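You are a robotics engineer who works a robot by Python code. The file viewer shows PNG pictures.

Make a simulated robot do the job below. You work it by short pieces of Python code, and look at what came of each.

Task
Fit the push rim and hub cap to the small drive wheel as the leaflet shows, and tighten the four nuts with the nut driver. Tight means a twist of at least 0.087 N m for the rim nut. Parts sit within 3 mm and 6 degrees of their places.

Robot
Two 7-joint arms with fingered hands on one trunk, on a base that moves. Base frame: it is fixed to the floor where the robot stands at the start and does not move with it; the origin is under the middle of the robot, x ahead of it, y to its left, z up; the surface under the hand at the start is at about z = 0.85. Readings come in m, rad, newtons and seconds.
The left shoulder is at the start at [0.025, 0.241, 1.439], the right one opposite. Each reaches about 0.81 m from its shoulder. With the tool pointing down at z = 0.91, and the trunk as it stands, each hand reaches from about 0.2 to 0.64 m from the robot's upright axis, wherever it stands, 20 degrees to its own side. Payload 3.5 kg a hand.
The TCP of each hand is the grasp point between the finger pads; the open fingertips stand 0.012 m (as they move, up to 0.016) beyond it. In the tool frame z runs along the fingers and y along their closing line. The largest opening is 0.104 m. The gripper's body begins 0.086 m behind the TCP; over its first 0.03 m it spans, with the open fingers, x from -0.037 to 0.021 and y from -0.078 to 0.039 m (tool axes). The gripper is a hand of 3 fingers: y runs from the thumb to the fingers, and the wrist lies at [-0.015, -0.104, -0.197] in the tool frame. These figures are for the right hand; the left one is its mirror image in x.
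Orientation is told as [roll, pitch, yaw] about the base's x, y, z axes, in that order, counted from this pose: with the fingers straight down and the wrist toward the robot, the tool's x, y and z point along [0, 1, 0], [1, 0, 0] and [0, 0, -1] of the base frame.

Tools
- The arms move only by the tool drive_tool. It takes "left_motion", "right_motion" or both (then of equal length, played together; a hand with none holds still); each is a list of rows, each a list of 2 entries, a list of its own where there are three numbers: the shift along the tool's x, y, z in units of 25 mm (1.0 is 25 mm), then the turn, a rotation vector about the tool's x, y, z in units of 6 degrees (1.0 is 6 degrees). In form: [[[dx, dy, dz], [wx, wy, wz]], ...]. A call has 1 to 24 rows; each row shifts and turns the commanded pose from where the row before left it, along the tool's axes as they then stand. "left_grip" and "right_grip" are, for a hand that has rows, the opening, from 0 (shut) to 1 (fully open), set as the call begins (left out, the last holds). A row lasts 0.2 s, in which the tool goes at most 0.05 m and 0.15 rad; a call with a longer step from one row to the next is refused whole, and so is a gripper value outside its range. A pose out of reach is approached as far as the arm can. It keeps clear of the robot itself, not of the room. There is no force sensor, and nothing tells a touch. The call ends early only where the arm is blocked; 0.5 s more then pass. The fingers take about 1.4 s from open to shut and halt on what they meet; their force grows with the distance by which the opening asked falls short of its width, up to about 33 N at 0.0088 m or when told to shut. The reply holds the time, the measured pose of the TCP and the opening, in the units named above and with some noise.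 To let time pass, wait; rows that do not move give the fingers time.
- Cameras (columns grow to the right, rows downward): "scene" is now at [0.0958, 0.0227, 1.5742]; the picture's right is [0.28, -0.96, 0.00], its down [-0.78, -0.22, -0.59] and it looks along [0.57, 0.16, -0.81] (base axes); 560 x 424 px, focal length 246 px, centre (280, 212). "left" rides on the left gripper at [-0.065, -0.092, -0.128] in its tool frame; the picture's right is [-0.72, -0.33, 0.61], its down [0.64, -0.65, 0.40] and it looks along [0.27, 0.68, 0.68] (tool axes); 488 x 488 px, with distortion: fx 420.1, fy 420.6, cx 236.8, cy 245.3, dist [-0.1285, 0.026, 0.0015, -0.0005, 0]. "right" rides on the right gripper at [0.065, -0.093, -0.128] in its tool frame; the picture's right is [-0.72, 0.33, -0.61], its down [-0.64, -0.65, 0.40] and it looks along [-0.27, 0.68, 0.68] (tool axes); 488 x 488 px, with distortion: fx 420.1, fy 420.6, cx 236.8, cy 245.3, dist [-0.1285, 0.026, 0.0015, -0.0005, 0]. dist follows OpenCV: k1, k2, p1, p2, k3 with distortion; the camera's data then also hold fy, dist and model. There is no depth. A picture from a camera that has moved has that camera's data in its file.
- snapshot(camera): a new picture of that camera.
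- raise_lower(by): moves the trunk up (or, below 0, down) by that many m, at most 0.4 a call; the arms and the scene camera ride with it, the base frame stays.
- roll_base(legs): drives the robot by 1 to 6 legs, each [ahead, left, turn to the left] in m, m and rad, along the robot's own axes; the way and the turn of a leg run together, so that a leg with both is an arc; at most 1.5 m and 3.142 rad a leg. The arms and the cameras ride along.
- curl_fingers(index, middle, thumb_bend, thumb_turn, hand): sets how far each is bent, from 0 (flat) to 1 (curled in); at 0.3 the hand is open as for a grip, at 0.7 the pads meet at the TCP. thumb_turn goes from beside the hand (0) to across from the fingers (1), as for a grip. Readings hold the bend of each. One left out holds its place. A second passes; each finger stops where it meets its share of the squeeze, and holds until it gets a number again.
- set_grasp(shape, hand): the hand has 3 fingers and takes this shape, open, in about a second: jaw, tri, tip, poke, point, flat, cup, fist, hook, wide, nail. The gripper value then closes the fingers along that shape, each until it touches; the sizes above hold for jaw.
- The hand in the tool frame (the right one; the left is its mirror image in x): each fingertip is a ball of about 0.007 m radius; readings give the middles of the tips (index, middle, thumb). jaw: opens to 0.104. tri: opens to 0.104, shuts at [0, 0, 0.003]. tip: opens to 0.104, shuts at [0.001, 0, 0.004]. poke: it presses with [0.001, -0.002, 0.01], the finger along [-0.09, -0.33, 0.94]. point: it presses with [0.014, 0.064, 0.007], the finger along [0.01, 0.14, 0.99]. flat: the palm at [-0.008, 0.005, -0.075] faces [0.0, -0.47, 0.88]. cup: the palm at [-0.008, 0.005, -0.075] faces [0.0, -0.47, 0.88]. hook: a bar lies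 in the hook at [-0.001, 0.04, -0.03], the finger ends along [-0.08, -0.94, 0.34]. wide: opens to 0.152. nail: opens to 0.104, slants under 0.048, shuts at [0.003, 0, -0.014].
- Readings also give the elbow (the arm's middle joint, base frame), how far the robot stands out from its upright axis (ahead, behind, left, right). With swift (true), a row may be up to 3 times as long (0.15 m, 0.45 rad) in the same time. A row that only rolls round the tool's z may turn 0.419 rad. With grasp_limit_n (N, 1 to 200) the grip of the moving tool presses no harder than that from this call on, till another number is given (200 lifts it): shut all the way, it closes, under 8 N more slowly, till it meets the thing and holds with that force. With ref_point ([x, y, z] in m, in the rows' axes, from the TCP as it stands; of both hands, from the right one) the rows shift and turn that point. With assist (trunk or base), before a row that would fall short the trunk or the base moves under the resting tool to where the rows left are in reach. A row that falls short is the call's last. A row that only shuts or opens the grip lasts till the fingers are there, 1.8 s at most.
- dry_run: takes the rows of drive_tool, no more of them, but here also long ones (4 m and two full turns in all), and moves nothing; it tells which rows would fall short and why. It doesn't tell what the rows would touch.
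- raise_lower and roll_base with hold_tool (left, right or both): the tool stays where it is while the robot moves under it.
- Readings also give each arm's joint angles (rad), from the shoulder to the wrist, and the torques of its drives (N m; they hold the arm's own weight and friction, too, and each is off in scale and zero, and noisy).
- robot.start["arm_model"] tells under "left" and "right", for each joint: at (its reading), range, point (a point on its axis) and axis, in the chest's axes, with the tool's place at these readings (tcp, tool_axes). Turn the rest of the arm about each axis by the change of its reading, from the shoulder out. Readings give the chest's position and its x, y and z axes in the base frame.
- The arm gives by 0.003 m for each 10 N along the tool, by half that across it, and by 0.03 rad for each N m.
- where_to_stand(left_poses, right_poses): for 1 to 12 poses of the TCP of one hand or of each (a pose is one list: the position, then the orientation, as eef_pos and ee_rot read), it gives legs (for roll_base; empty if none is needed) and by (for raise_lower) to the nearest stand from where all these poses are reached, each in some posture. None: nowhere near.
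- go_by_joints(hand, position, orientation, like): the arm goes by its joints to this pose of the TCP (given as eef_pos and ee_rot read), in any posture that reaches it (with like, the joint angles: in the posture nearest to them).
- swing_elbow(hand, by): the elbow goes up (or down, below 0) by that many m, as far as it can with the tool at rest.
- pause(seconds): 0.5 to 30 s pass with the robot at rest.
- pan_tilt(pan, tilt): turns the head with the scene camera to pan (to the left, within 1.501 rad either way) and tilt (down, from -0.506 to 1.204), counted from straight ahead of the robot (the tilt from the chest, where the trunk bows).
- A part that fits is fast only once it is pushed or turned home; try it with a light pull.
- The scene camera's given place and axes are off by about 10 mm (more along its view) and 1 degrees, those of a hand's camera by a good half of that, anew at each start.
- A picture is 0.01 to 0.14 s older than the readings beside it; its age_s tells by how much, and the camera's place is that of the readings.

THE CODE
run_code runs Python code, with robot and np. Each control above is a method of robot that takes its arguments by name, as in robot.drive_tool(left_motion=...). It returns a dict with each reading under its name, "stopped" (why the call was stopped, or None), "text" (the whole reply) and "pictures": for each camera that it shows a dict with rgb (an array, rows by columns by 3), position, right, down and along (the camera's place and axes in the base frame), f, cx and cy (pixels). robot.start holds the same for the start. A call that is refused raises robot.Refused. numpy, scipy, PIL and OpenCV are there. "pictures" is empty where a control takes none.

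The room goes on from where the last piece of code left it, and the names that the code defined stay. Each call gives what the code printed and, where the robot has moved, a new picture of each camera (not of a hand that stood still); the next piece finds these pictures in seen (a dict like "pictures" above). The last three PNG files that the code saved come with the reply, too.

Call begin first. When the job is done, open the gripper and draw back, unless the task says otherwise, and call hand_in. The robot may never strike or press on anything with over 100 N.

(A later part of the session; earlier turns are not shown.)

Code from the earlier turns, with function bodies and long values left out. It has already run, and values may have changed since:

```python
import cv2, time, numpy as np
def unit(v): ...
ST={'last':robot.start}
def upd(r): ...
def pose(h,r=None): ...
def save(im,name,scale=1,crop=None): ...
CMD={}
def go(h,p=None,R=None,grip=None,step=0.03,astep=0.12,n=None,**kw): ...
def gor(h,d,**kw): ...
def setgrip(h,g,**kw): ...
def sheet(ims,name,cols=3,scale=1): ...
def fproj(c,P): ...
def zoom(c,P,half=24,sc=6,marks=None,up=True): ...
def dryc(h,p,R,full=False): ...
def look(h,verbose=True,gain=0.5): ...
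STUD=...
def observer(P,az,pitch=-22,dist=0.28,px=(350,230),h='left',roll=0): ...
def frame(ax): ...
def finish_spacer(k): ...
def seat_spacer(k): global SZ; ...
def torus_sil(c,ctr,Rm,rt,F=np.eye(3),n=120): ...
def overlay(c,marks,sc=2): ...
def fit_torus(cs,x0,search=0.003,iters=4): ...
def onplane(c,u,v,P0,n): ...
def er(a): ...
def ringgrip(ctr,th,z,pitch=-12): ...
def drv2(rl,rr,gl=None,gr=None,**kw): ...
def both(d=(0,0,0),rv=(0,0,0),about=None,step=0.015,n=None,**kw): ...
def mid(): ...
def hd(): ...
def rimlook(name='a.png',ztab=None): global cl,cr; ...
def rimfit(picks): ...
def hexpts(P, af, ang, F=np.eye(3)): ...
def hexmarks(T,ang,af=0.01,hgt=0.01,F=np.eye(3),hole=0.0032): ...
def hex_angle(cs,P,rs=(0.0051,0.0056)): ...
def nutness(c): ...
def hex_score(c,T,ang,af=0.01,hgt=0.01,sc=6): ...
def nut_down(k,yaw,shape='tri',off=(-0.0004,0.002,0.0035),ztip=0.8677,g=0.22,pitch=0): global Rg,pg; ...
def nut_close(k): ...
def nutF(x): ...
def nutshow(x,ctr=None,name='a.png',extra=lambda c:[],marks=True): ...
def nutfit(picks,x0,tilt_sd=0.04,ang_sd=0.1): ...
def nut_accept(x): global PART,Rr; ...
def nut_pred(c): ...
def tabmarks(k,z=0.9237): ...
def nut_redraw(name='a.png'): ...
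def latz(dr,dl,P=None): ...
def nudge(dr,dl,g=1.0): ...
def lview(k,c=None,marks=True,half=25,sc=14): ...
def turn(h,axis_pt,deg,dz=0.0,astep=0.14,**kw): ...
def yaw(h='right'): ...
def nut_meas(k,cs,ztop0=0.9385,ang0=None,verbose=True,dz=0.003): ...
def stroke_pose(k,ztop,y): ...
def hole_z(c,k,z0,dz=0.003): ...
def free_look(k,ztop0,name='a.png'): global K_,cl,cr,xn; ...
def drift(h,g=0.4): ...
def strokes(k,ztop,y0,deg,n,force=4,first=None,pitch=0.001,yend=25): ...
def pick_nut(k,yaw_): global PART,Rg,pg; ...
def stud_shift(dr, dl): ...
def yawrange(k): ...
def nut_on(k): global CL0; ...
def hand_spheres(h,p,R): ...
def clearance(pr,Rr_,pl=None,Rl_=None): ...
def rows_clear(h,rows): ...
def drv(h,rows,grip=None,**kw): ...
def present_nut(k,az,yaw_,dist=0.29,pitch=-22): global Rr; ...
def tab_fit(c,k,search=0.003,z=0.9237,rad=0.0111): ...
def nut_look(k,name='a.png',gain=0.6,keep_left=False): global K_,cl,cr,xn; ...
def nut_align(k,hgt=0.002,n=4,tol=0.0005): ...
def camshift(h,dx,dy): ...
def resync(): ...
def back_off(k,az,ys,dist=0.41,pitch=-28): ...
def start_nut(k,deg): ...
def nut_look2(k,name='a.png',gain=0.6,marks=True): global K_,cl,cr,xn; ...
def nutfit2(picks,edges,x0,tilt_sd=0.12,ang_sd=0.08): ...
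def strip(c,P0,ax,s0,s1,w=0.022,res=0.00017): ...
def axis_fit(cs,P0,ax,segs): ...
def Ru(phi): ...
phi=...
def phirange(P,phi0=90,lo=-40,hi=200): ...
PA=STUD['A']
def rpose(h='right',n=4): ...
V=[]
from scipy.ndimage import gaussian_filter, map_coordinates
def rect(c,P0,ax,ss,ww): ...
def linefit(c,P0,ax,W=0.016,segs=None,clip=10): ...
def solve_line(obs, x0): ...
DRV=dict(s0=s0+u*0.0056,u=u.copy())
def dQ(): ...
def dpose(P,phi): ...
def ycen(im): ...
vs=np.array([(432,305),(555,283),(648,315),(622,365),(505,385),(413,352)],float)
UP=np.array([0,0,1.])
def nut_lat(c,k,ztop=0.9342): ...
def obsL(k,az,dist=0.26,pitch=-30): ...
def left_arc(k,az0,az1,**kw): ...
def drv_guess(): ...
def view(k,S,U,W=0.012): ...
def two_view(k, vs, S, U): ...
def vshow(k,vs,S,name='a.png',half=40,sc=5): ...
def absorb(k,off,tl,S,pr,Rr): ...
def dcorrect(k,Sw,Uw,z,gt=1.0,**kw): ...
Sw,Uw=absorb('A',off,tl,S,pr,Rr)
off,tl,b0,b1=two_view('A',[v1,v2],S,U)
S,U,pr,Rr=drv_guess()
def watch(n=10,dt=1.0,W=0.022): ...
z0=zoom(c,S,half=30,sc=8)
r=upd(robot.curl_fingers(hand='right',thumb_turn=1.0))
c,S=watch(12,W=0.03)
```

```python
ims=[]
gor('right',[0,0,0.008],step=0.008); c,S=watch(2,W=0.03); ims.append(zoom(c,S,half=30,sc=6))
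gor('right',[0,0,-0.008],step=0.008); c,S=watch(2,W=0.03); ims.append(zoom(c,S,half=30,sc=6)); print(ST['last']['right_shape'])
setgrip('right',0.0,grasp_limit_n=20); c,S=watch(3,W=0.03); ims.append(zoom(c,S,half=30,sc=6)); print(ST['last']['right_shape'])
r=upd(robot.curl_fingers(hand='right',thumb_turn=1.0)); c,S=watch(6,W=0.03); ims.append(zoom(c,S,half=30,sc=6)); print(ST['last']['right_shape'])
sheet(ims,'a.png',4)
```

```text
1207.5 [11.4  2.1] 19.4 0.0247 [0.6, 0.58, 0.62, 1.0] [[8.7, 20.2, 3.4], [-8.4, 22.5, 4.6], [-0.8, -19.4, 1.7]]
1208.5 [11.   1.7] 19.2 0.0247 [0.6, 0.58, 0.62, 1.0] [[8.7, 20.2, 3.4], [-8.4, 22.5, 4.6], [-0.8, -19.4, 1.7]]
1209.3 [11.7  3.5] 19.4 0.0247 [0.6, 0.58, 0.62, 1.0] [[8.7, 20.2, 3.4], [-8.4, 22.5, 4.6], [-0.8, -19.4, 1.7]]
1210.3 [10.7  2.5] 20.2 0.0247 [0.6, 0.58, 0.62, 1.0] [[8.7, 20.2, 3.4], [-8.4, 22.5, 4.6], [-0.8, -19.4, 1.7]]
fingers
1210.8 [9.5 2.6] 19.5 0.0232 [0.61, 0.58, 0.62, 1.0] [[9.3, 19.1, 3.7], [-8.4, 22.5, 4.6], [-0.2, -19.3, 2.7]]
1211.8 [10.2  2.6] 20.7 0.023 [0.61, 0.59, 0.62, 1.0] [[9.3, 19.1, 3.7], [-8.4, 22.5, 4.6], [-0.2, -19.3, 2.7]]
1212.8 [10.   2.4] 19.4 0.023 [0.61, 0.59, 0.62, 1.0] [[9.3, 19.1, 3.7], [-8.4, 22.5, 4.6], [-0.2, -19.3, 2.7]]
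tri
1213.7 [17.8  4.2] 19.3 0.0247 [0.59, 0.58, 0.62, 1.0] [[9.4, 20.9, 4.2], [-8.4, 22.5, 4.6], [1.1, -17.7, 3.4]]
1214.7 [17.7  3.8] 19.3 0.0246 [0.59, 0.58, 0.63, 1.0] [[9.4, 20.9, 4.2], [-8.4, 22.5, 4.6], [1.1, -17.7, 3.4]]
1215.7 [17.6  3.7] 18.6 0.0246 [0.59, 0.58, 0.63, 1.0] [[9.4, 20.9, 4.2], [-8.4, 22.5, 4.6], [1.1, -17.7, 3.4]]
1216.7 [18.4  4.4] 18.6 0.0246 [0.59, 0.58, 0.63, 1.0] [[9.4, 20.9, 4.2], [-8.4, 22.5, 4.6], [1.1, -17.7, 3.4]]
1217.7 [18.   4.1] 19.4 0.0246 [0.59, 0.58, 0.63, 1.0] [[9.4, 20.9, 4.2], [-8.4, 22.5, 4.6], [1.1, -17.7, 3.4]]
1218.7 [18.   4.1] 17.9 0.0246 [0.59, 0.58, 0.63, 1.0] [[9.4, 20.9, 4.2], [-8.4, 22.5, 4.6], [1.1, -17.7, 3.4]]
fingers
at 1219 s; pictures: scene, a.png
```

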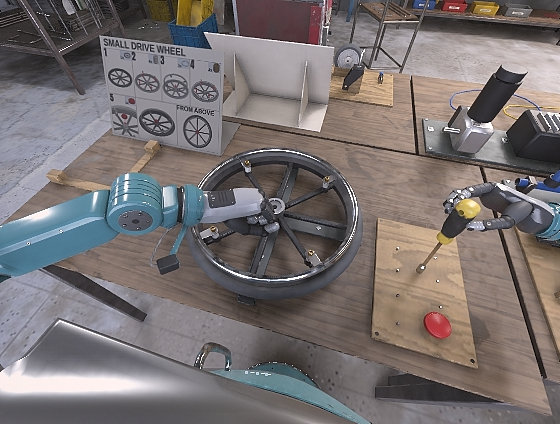

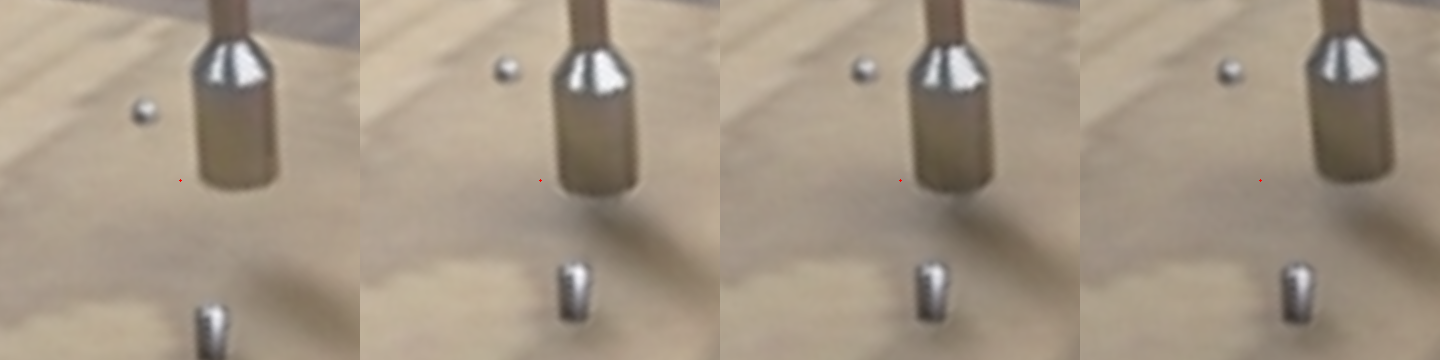

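```python
def axial(c,S,U):
    ss=np.arange(0.110,0.145,0.0001); ww=np.arange(-0.006,0.0061,0.0003)
    im,ok,n=rect(c,S,U,ss,ww); y=(np.minimum(im[...,0],im[...,1])-im[...,2])/(im.mean(-1)+25)
    prof=np.median(y,0); g=np.gradient(gaussian_filter(prof,6)); return ss[g.argmax()]
print([round(axial(c_,p_+R_@np.array([-0.1974,-0.0023,0.0171]),R_@np.array([0.9972,0.0187,-0.0719])),4) for c_,(p_,R_),_ in V])
DRV['s0']=np.array([-0.1965,-0.022,0.020]); DRV['u']=unit(np.array([0.99,0.115,-0.09]))
gor('right',[0,0,0.12],step=0.015)
p,R=dpose(np.r_[PA[:2],0.985],156); print(dryc('right',p,R)); go('right',p,R,step=0.015,astep=0.05)
AZ={'A':(-45,-115)}; LAZ=[-45]
def measure(k,W=0.008,show_=True):
    global S,U,pr,Rr,vs,off,tl,Sw,Uw
    S,U,pr,Rr=drv_guess(); a0=LAZ[0]; a1=[a for a in AZ[k] if a!=a0][0]
    va=view(k,S,U,W=W); left_arc(k,a0,a1); LAZ[0]=a1; vb=view(k,S,U,W=W); vs=[va,vb]
    off,tl,b0,b1=two_view(k,vs,S,U); Uw=unit(np.r_[tl,1.]); Sw=np.r_[STUD[k][:2]+off,S[2]]
    ax=[axial(v[0],v[1]['A']+0*Uw+ (unit(np.cross(v[1]['n'],UP))*((Sw-v[1]['A'])@unit(np.cross(v[1]['n'],UP)))),Uw)-AX0 for v in vs]
    Sw=Sw+Uw*np.mean(ax); off=Sw[:2]-STUD[k][:2]
    DRV['s0']=Rr.T@(Sw-pr); DRV['u']=Rr.T@Uw
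    print('off mm',(off*1e3).round(2),'z',round(Sw[2],4),'tilt',np.degrees(tl).round(2),'ax',np.round(np.array(ax)*1e3,1),'scores',[round(v[1]['score'],1) for v in vs],'nut d',[round(v[2]['d']*1e3,2) for v in vs],'s0',DRV['s0'].round(4),'u',DRV['u'].round(3))
    if show_: vshow(k,vs,S,half=40,sc=6)
AX0=0.127
measure('A',W=0.025)
save(np.vstack([strip(v[0],Sw,Uw,-0.012,0.16,w=0.018,res=0.00017) for v in vs]),'b.png')
```

```text
[np.float64(0.1271), np.float64(0.1265), np.float64(0.1271)]
every row is in reach
off mm [ 7.31 -2.63] z 0.9861 tilt [-1.67  2.42] ax [ 0.8 -0.6] scores [np.float64(26.2), np.float64(22.1)] nut d [np.float64(-1.2), np.float64(0.6)] s0 [-0.1968 -0.0237  0.014 ] u [ 0.989  0.138 -0.05 ]
at 1227 s; pictures: scene, right, left, a.png, b.png
```

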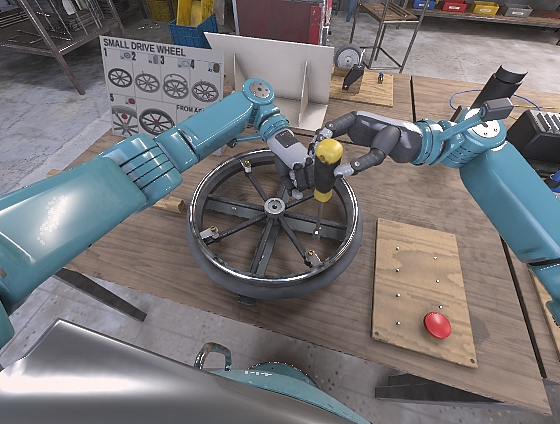

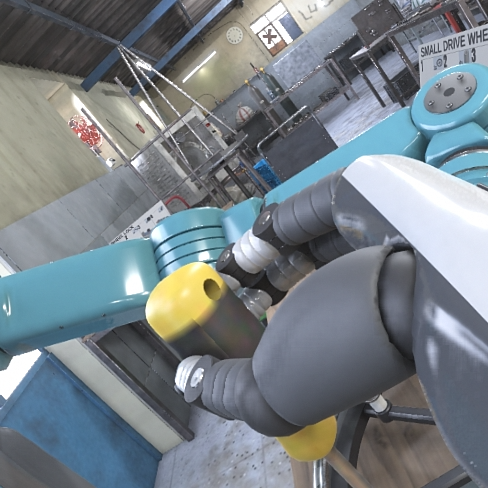

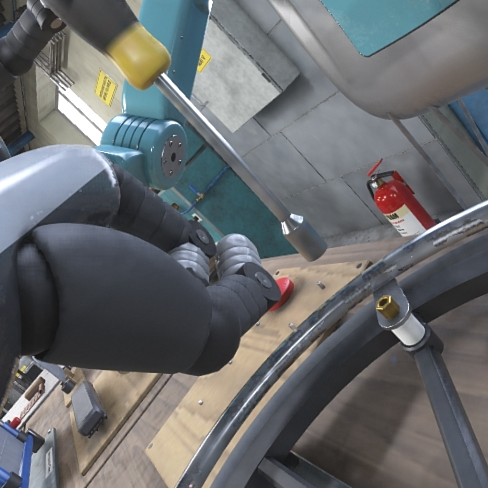

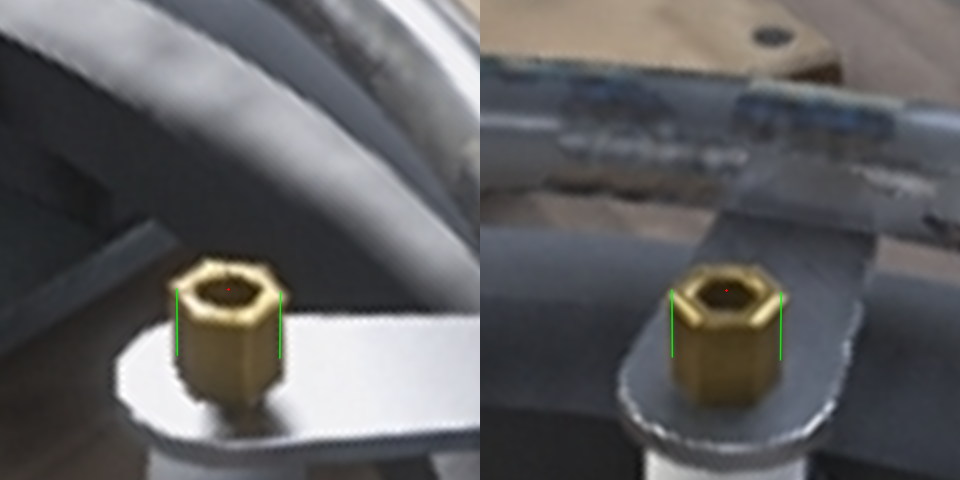

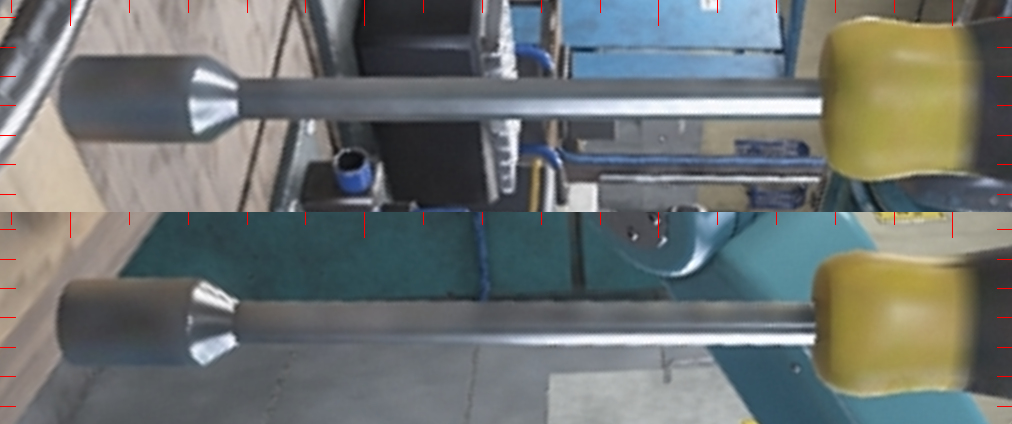

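```python
dcorrect('A',Sw,Uw,0.941)
measure('A',W=0.008)
dcorrect('A',Sw,Uw,0.938,gt=0.7)
measure('A',W=0.006); print(clearance(pr,Rr))
```

```text
off mm [0.06 0.29] z 0.941 tilt [ 0.16 -0.29] ax [0.2 0.4] scores [np.float64(17.4), np.float64(24.2)] nut d [np.float64(0.3), np.float64(-1.25)] s0 [-0.1962 -0.0257  0.0134] u [ 0.989  0.141 -0.052]
off mm [-0.24  1.32] z 0.9381 tilt [ 0.09 -0.34] ax [-1.  -0.6] scores [np.float64(23.7), np.float64(15.8)] nut d [np.float64(-1.0), np.float64(0.05)] s0 [-0.1973 -0.0238  0.014 ] u [ 0.989  0.138 -0.052]
0.03226785702321616
at 1236 s; pictures: scene, right, a.png
```

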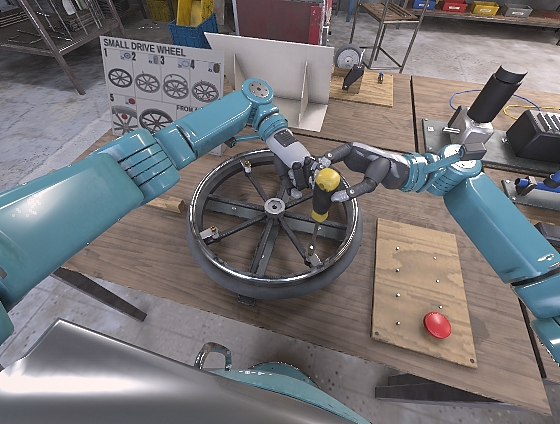

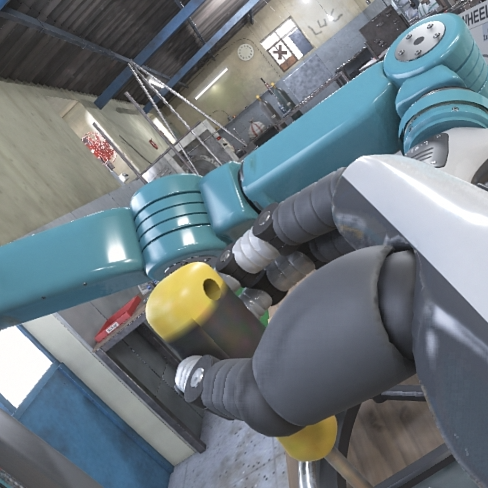

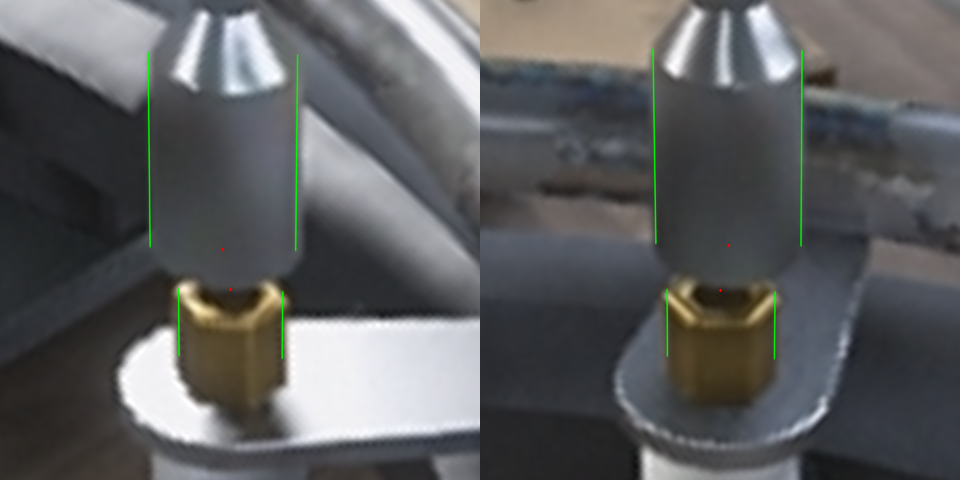

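```python
def quick(k,W=0.006,half=40,sc=6):
    global S,U,pr,Rr
    S,U,pr,Rr=drv_guess(); c=look('left',False,gain=0); f=linefit(c,S,U,W=W)
    nn=unit(np.cross(f['n'],UP)); a=axial(c,f['A']+nn*((np.r_[STUD[k][:2],S[2]]-f['A'])@nn),unit(f['B']-f['A']))-AX0
    lat=f['n']@(f['A']-np.r_[STUD[k][:2],f['A'][2]])
    print('socket z by arm',round(S[2],4),'seen',round(S[2]+a,4),'lat mm',round(lat*1e3,2),'tilt',round(np.degrees(f['n']@unit(f['B']-f['A'])),2),'score',round(f['score'],1),'phi',round(phi(),1),'gap',ST['last']['right_finger_gap'])
    return c,zoom(c,np.r_[STUD[k][:2],0.935],half=half,sc=sc,marks=[])
def phi():
    R=pose('right')[1]; z=R[:,2]-DRV['u'][2]*(R@DRV['u']); return np.degrees(np.arctan2(z[1],z[0]))%360
gor('right',[0.0002,-0.0011,-0.002],step=0.003); c,i1=quick('A')
gor('right',[0,0,-0.004],step=0.002); c,i2=quick('A')
sheet([i1,i2],'a.png',2)
```

```text
socket z by arm 0.9367 seen 0.9368 lat mm -0.28 tilt 0.09 score 18.0 phi 155.6 gap 0.0247
socket z by arm 0.9324 seen 0.9328 lat mm 0.24 tilt -0.13 score 18.0 phi 155.7 gap 0.0247
at 1237 s; pictures: scene, right, a.png
```

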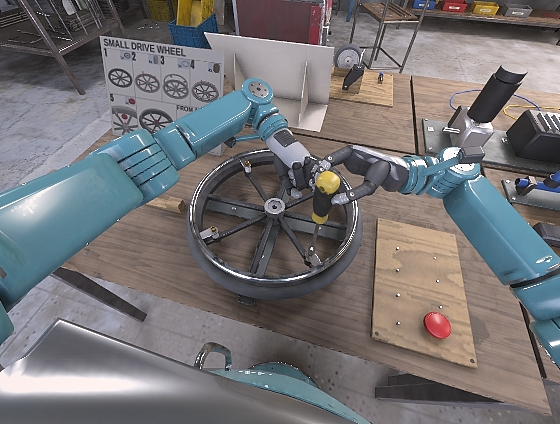

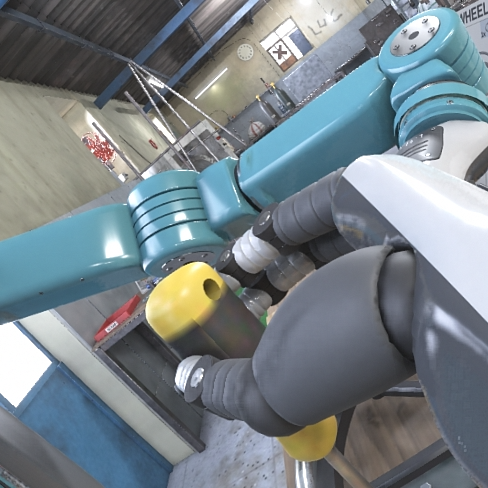

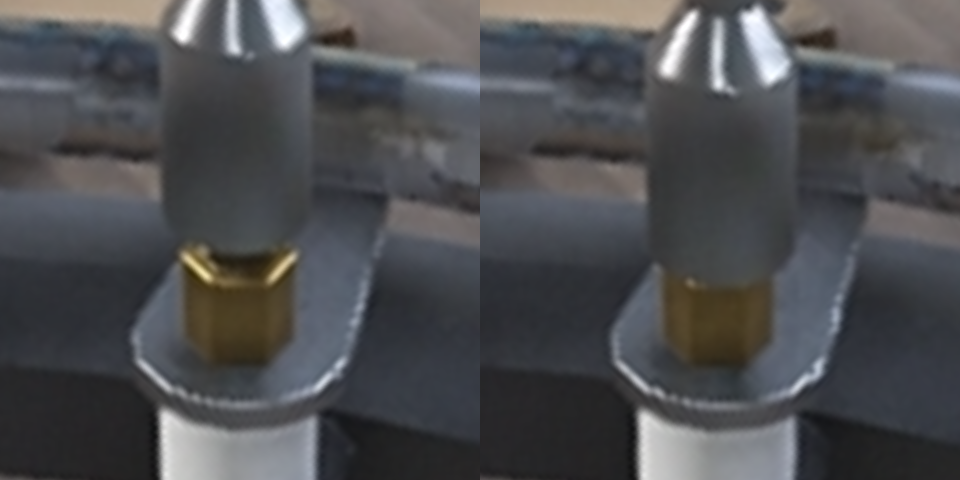

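```python
gor('right',[0,0,-0.003],step=0.0015); c,i3=quick('A')
sheet([i2,i3],'a.png',2); print(ST['last']['right_joint torques'])
```

```text
note: pose error right [1.4462 2.544  4.3935] [ 0.3455 -0.1412  0.0605]
socket z by arm 0.9319 seen 0.9327 lat mm 0.37 tilt -0.0 score 18.2 phi 155.7 gap 0.0246
[9.05, 1.53, 2.43, 2.35, -0.5, 0.02, -0.1]
at 1238 s; pictures: scene, a.png
```

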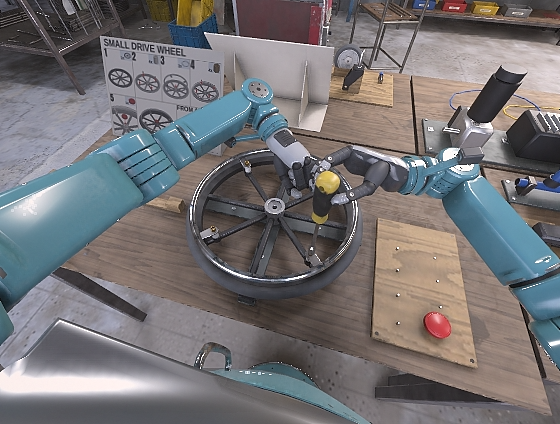

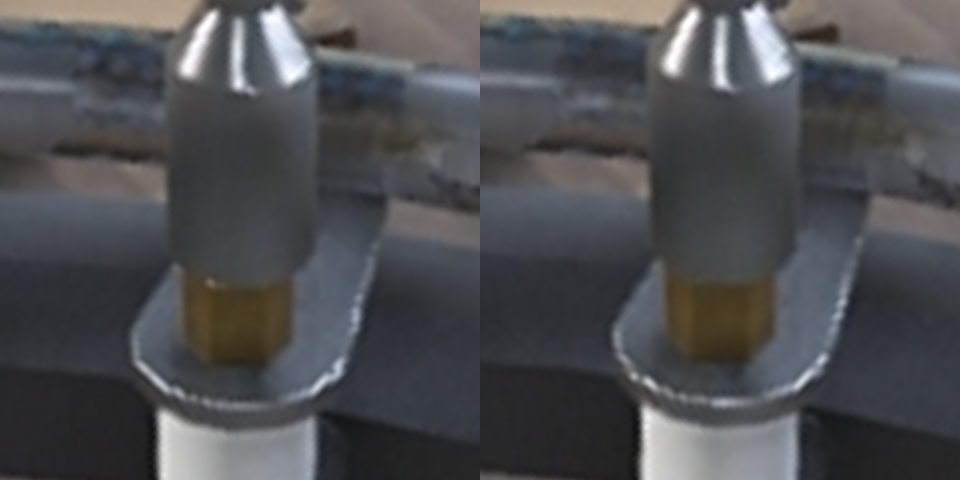

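```python
gor('right',[0,0,0.0015])
keep=(DRV['s0'].copy(),DRV['u'].copy())
measure('A',W=0.005); DRV['s0'],DRV['u']=keep
sheet([zoom(v[0],np.r_[PA[:2],0.935],half=24,sc=12,marks=[]) for v in vs],'b.png',2)
```

```text
note: pose error right [1.1462 3.944  3.5935] [ 0.2011 -0.3251  0.0853]
off mm [-0.64 -0.19] z 0.9329 tilt [-0.09 -0.03] ax [0.  0.5] scores [np.float64(17.3), np.float64(23.2)] nut d [np.float64(-0.2), np.float64(-0.7)] s0 [-0.1967 -0.0259  0.0136] u [ 0.988  0.143 -0.052]
at 1241 s; pictures: scene, left, a.png, b.png
```

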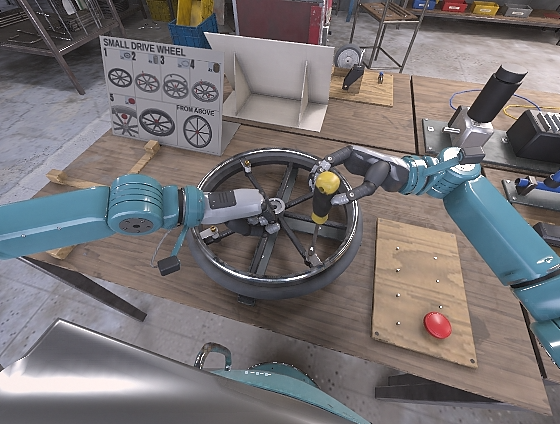

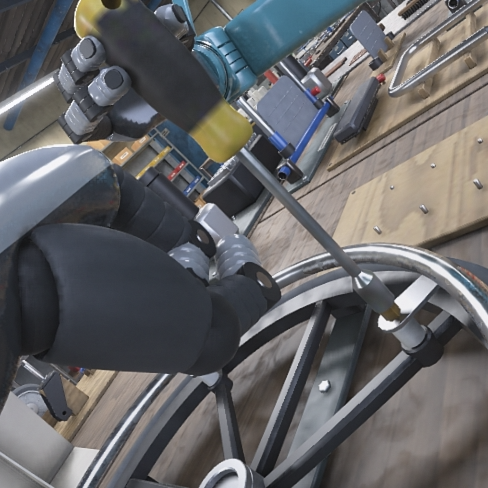

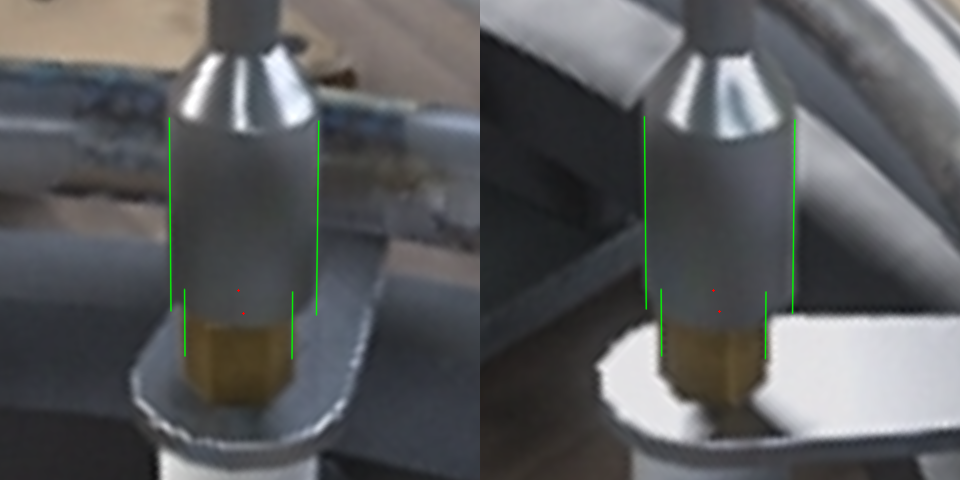

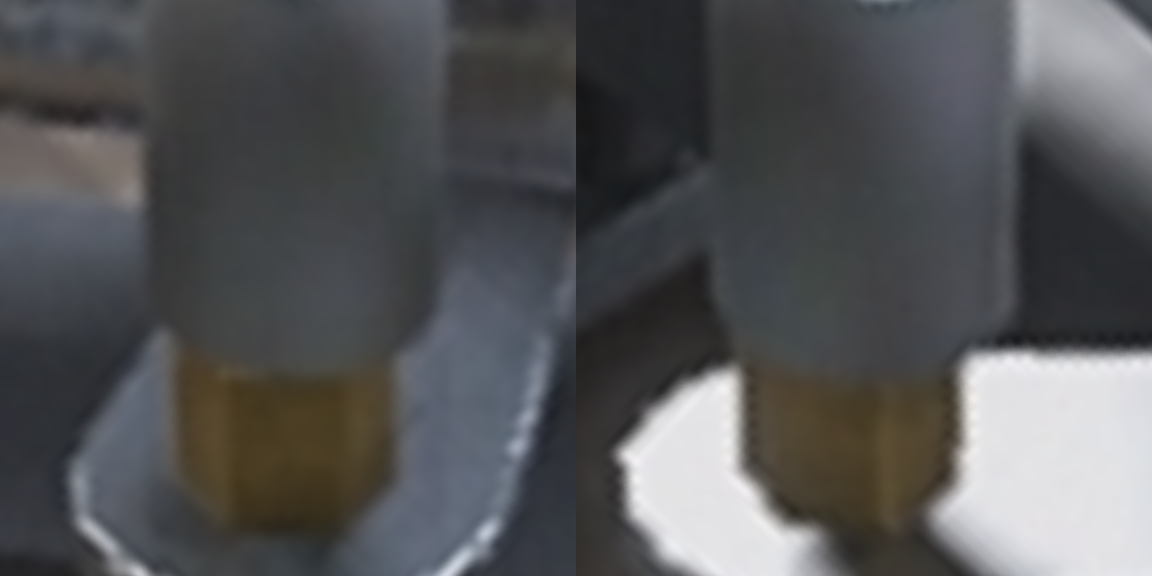

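```python
def dturn(deg,dz=0.0,astep=0.1,**kw):
    pc,Rc=CMD['right']; return turn('right',pc+Rc@DRV['s0'],deg,dz=dz,astep=astep,**kw)
ims=[]
gor('right',[0.0007,0.0002,0])
c,i=quick('A',half=24,sc=8); ims.append(i)
for d in (-8,-8,-8):
    dturn(d,astep=0.05); c,i=quick('A',half=24,sc=8); ims.append(i)
sheet(ims,'a.png',4)
```

```text
socket z by arm 0.9318 seen 0.933 lat mm -0.04 tilt -0.57 score 23.8 phi 155.8 gap 0.0246
socket z by arm 0.9314 seen 0.9332 lat mm 0.05 tilt -0.31 score 23.2 phi 147.8 gap 0.0246
socket z by arm 0.9318 seen 0.9329 lat mm 0.04 tilt -0.53 score 24.5 phi 139.6 gap 0.0246
socket z by arm 0.9318 seen 0.9327 lat mm -0.62 tilt -0.31 score 23.8 phi 131.8 gap 0.0246
at 1244 s; pictures: scene, right, a.png
```

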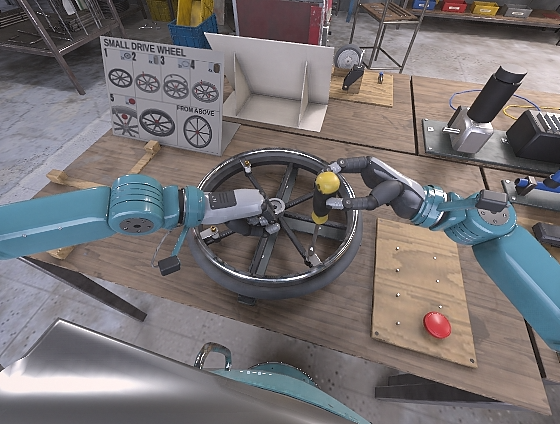

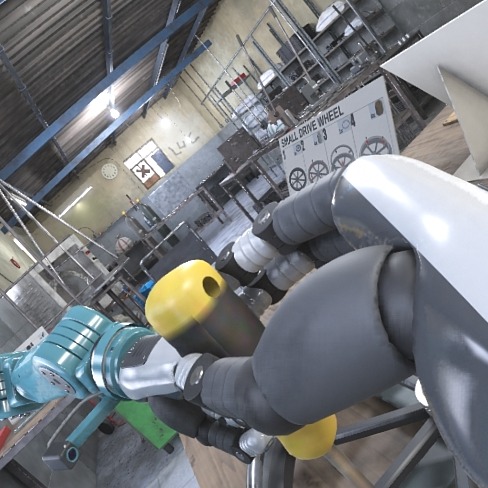

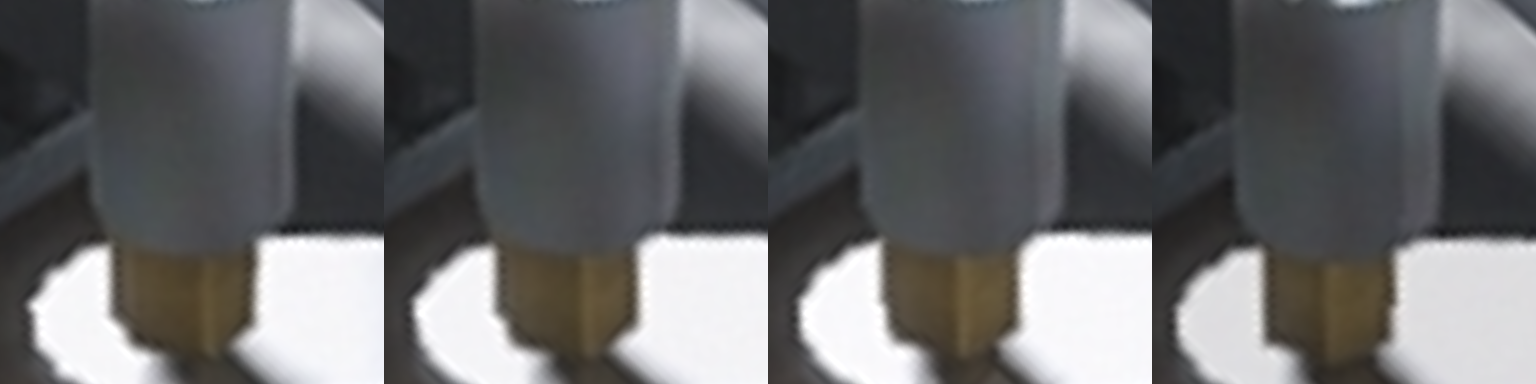

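```python
def nut_angle(c,k,ztop=0.9342):
    c=dict(c); nl=nut_lat(c,k,ztop); c['position']=np.array(c['position'])-nl['n']*nl['d']
    z=hole_z(c,k,ztop); angs=np.arange(-30,30,2.); S_=np.array([hex_score(c,np.r_[STUD[k][:2],z],a) for a in angs]); zz=(S_*np.exp(6j*np.radians(angs))).sum()
    return np.degrees(np.angle(zz))/6,z,c
def socket_phase(k,az):
    Sx=np.r_[STUD[k][:2],1.14]; ph=135
    p,R=dpose(np.r_[STUD[k][:2],1.0],ph); go('right',p,R,step=0.015,astep=0.06)
    p,R=dpose(Sx,ph); go('right',p,R,step=0.02,astep=0.06)
    pl,Rl=observer(Sx,az,pitch=-47,dist=0.19,px=(190,70)); go('left',pl,Rl)
    cl=look('left',False,gain=0); S,U,pr,Rr=drv_guess()
    return cl,S,U
gor('right',[0,0,0.012],step=0.004)
c=look('left',False,gain=0); a,z,cc=nut_angle(c,'A'); print('nut A',a,z)
i0=zoom(cc,np.r_[PA[:2],z],half=16,sc=15,marks=hexmarks(np.r_[PA[:2],z],a) if False else [])
cl,S,U=socket_phase('A',-45)
def face_view(c,S,w=0.012,res=0.00005):
    g=np.arange(-w,w,res); Q=S+np.stack([np.broadcast_to(g[None,:],(len(g),len(g))),np.broadcast_to(-g[:,None],(len(g),len(g))),np.zeros((len(g),len(g)))],-1)
    uv,_=fproj(c,Q.reshape(-1,3)); m=uv.reshape(len(g),len(g),2).astype(np.float32); return cv2.remap(c['rgb'],m[...,0],m[...,1],cv2.INTER_CUBIC)
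fv=face_view(cl,S+[0,0,0.0014]); print(phi(),S)
sheet([i0,zoom(cl,S,half=24,sc=10),fv],'a.png',3)
```

```text
nut A -11.224656981295242 0.9340499999999997
134.57799182015287 [0.5593 0.0834 1.1413]
at 1250 s; pictures: scene, right, left, a.png
```

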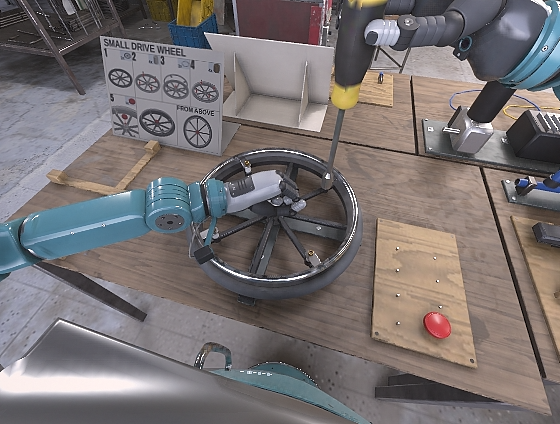

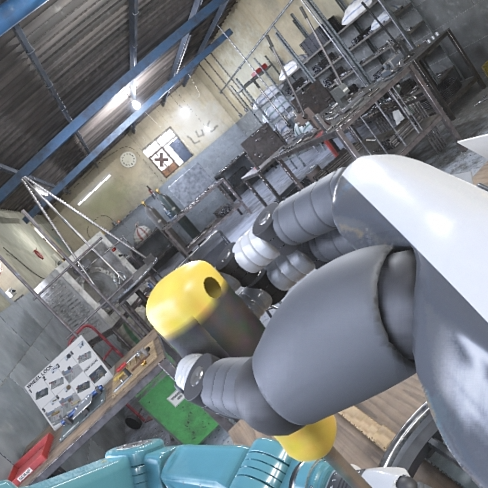

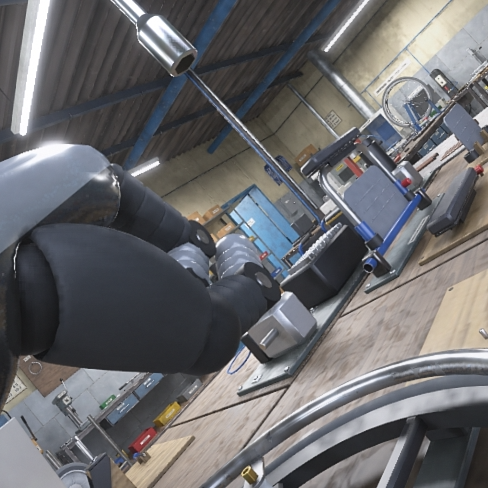

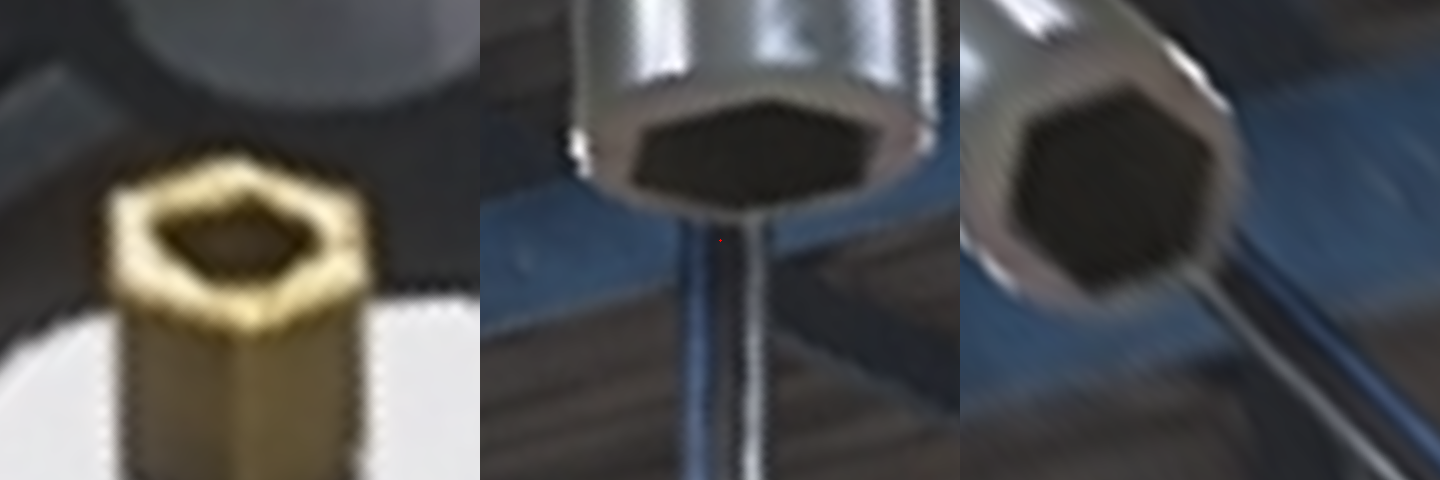

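```python
HEXOFF=-27.9
go('left',*obsL('A',-45)); LAZ[0]=-45
for _ in range(3): drift('right',0.5); upd(robot.snapshot(camera='scene'))
p,R=dpose(np.r_[PA[:2],1.0],137.0); go('right',p,R,step=0.02,astep=0.06)
p,R=dpose(np.r_[PA[:2],0.945],137.0); go('right',p,R,step=0.012,astep=0.06)
measure('A',W=0.014,show_=False)
dcorrect('A',Sw,Uw,0.9355); measure('A',W=0.006,show_=False)
for it in range(4):
    if np.linalg.norm(off)<0.00035 and abs(Sw[2]-0.9342)<0.0008: break
    gor('right',np.r_[-0.85*off,0.8*(0.9342-Sw[2])]); measure('A',W=0.004,show_=False)
print(phi()); vshow('A',vs,S,half=24,sc=10)
```

```text
off mm [-0.88 -0.48] z 0.9457 tilt [0.8  0.64] ax [0.5 0.8] scores [np.float64(23.9), np.float64(19.4)] nut d [np.float64(-0.75), np.float64(-0.45)] s0 [-0.1961 -0.027   0.0147] u [ 0.986  0.158 -0.053]
off mm [-1.44 -1.6 ] z 0.935 tilt [ 0.02 -0.21] ax [0.6 0.3] scores [np.float64(17.7), np.float64(25.1)] nut d [np.float64(0.1), np.float64(-1.1)] s0 [-0.1956 -0.0278  0.0129] u [ 0.986  0.156 -0.054]
off mm [-1.12  0.85] z 0.9345 tilt [ 0.21 -0.44] ax [-0.7 -0.8] scores [np.float64(24.2), np.float64(14.9)] nut d [np.float64(-0.75), np.float64(-0.6)] s0 [-0.1965 -0.0265  0.0139] u [ 0.987  0.153 -0.056]
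off mm [0.73 0.22] z 0.9338 tilt [ 0.06 -0.22] ax [ 1.2 -0.1] scores [np.float64(18.0), np.float64(24.4)] nut d [np.float64(0.15), np.float64(-0.25)] s0 [-0.196  -0.0264  0.0144] u [ 0.987  0.153 -0.052]
off mm [-0.25  0.54] z 0.9343 tilt [ 0.18 -0.45] ax [-0.9  1.2] scores [np.float64(24.5), np.float64(15.5)] nut d [np.float64(-0.05), np.float64(-0.95)] s0 [-0.1959 -0.0263  0.0135] u [ 0.987  0.152 -0.056]
note: pose error left [ 4.7763  2.8017 -0.9544] [-0.2767  0.0265 -0.0768]
off mm [ 0.48 -0.25] z 0.9341 tilt [ 0.16 -0.38] ax [0.5 0.4] scores [np.float64(15.7), np.float64(24.5)] nut d [np.float64(-0.2), np.float64(-1.05)] s0 [-0.1954 -0.0265  0.0132] u [ 0.986  0.154 -0.056]
136.59864284224352
at 1274 s; pictures: scene, right, left, a.png
```

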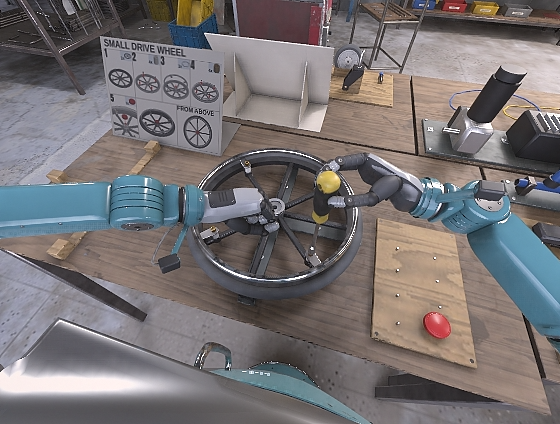

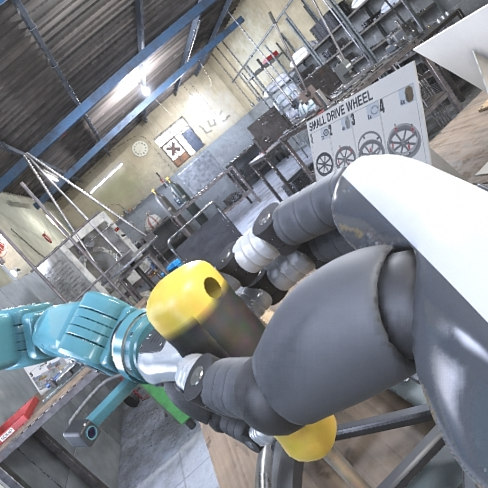

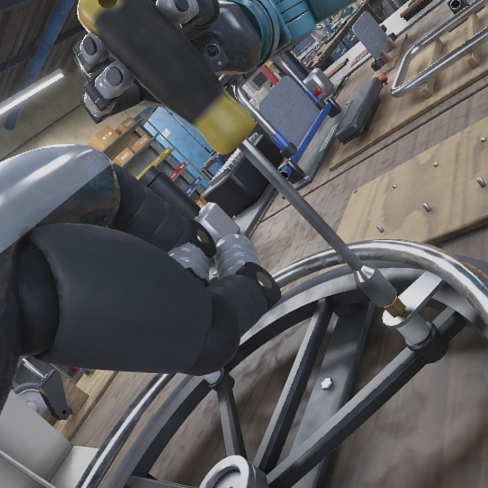

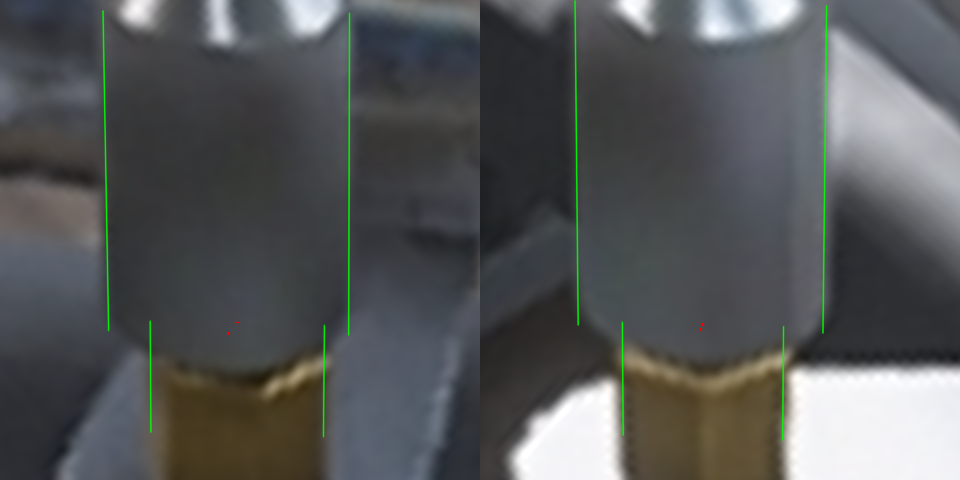

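```python
gor('right',np.r_[-0.6*off,-0.0035],n=3); c,i1=quick('A',half=24,sc=10)
save(i1,'a.png')
```

```text
socket z by arm 0.9327 seen 0.9317 lat mm -0.84 tilt -0.0 score 24.1 phi 136.6 gap 0.0246
at 1275 s; pictures: scene, a.png
```

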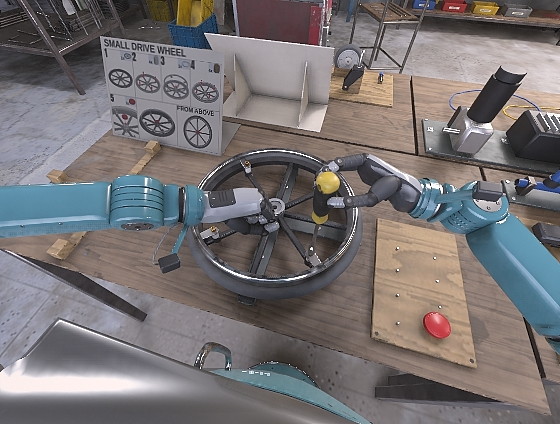

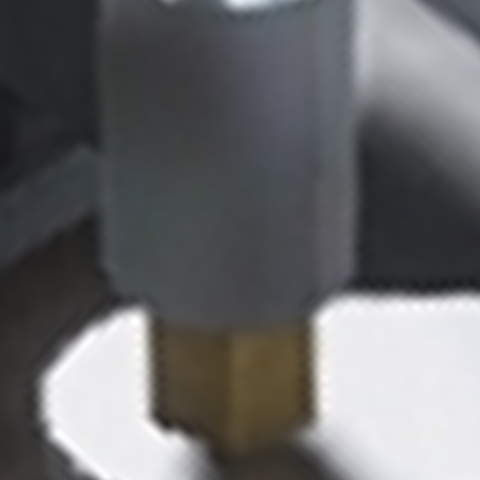

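```python
def nut_vis(c,k):
    res=0.0001; ss=np.arange(-0.008,0.018,res); ww=np.arange(-0.004,0.004,0.0002); nl=nut_lat(c,k)
    im,ok,n=rect(c,np.r_[STUD[k][:2],0.9237]+nl['n']*nl['d']-UP*0.06,UP,ss+0.06,ww)
    y=(0.5*(im[...,0]+im[...,1])-im[...,2])/(im.mean(-1)+25); prof=y.mean(0)
    return round(float((prof>0.2).sum()*res*1e3),1)
print(nut_vis(c,'A'))
ims=[i1]
gor('right',[0,0,-0.002],n=2); c,i=quick('A',half=24,sc=10); ims.append(i); print(nut_vis(c,'A'),ST['last']['right_joint torques'])
dturn(5,astep=0.05); dturn(-10,astep=0.05); dturn(5,astep=0.05); c,i=quick('A',half=24,sc=10); ims.append(i); print(nut_vis(c,'A'),ST['last']['right_joint torques'])
sheet(ims,'a.png',3)
```

```text
6.8
socket z by arm 0.9311 seen 0.9291 lat mm -0.93 tilt -0.15 score 24.1 phi 136.7 gap 0.0246
4.3 [8.62, 0.54, 4.53, 3.44, 0.8, 0.44, 0.02]
socket z by arm 0.9287 seen 0.9287 lat mm -0.97 tilt 0.02 score 24.0 phi 136.6 gap 0.0246
3.8 [9.15, 0.55, 4.38, 3.43, 0.91, 0.26, 0.02]
at 1279 s; pictures: scene, right, a.png
```

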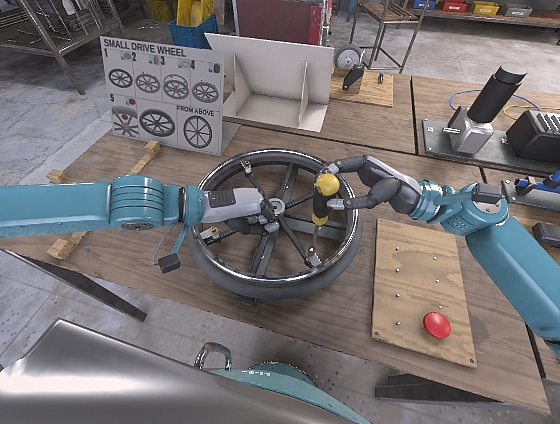

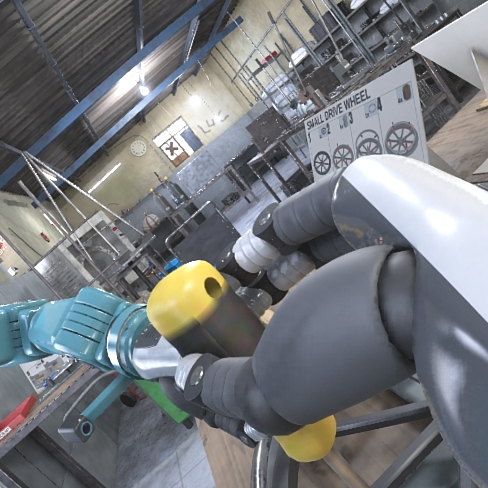

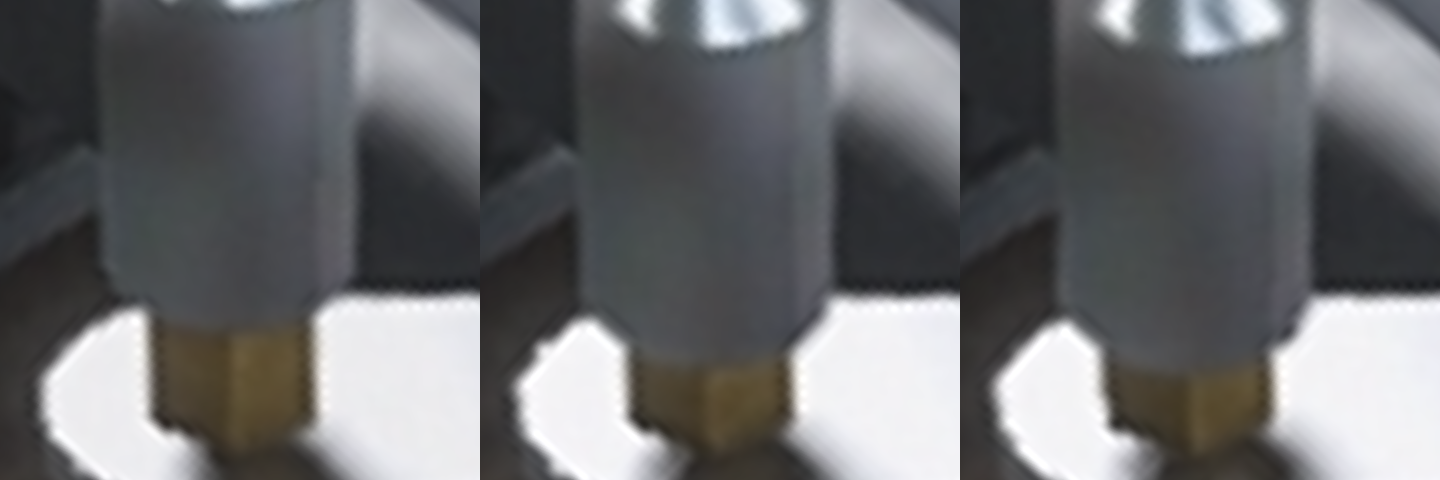

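```python
ims=[]
for _ in range(3):
    gor('right',[0,0,-0.0018],n=2); c,i=quick('A',half=24,sc=10); ims.append(i); print(nut_vis(c,'A'),ST['last']['right_joint torques'],(pose('right')[0]-CMD['right'][0])*1e3)
sheet(ims,'a.png',3)
```

```text
socket z by arm 0.9276 seen 0.9274 lat mm -1.08 tilt 0.07 score 23.5 phi 136.6 gap 0.0246
2.3 [8.52, 0.43, 4.74, 3.36, 0.87, 0.26, 0.02] [-1.3149  1.5264 -0.6115]
socket z by arm 0.9288 seen 0.926 lat mm -1.18 tilt 0.0 score 23.6 phi 136.6 gap 0.0246
0.0 [8.37, 1.33, 4.74, 3.77, 0.83, 0.41, 0.08] [-0.7149  1.9264  2.3885]
socket z by arm 0.9246 seen 0.9237 lat mm -0.76 tilt -0.04 score 23.7 phi 136.5 gap 0.0246
0.0 [8.59, 0.38, 4.71, 3.27, 0.94, 0.22, 0.0] [-0.2149  1.1264 -0.0115]
at 1281 s; pictures: scene, right, a.png
```

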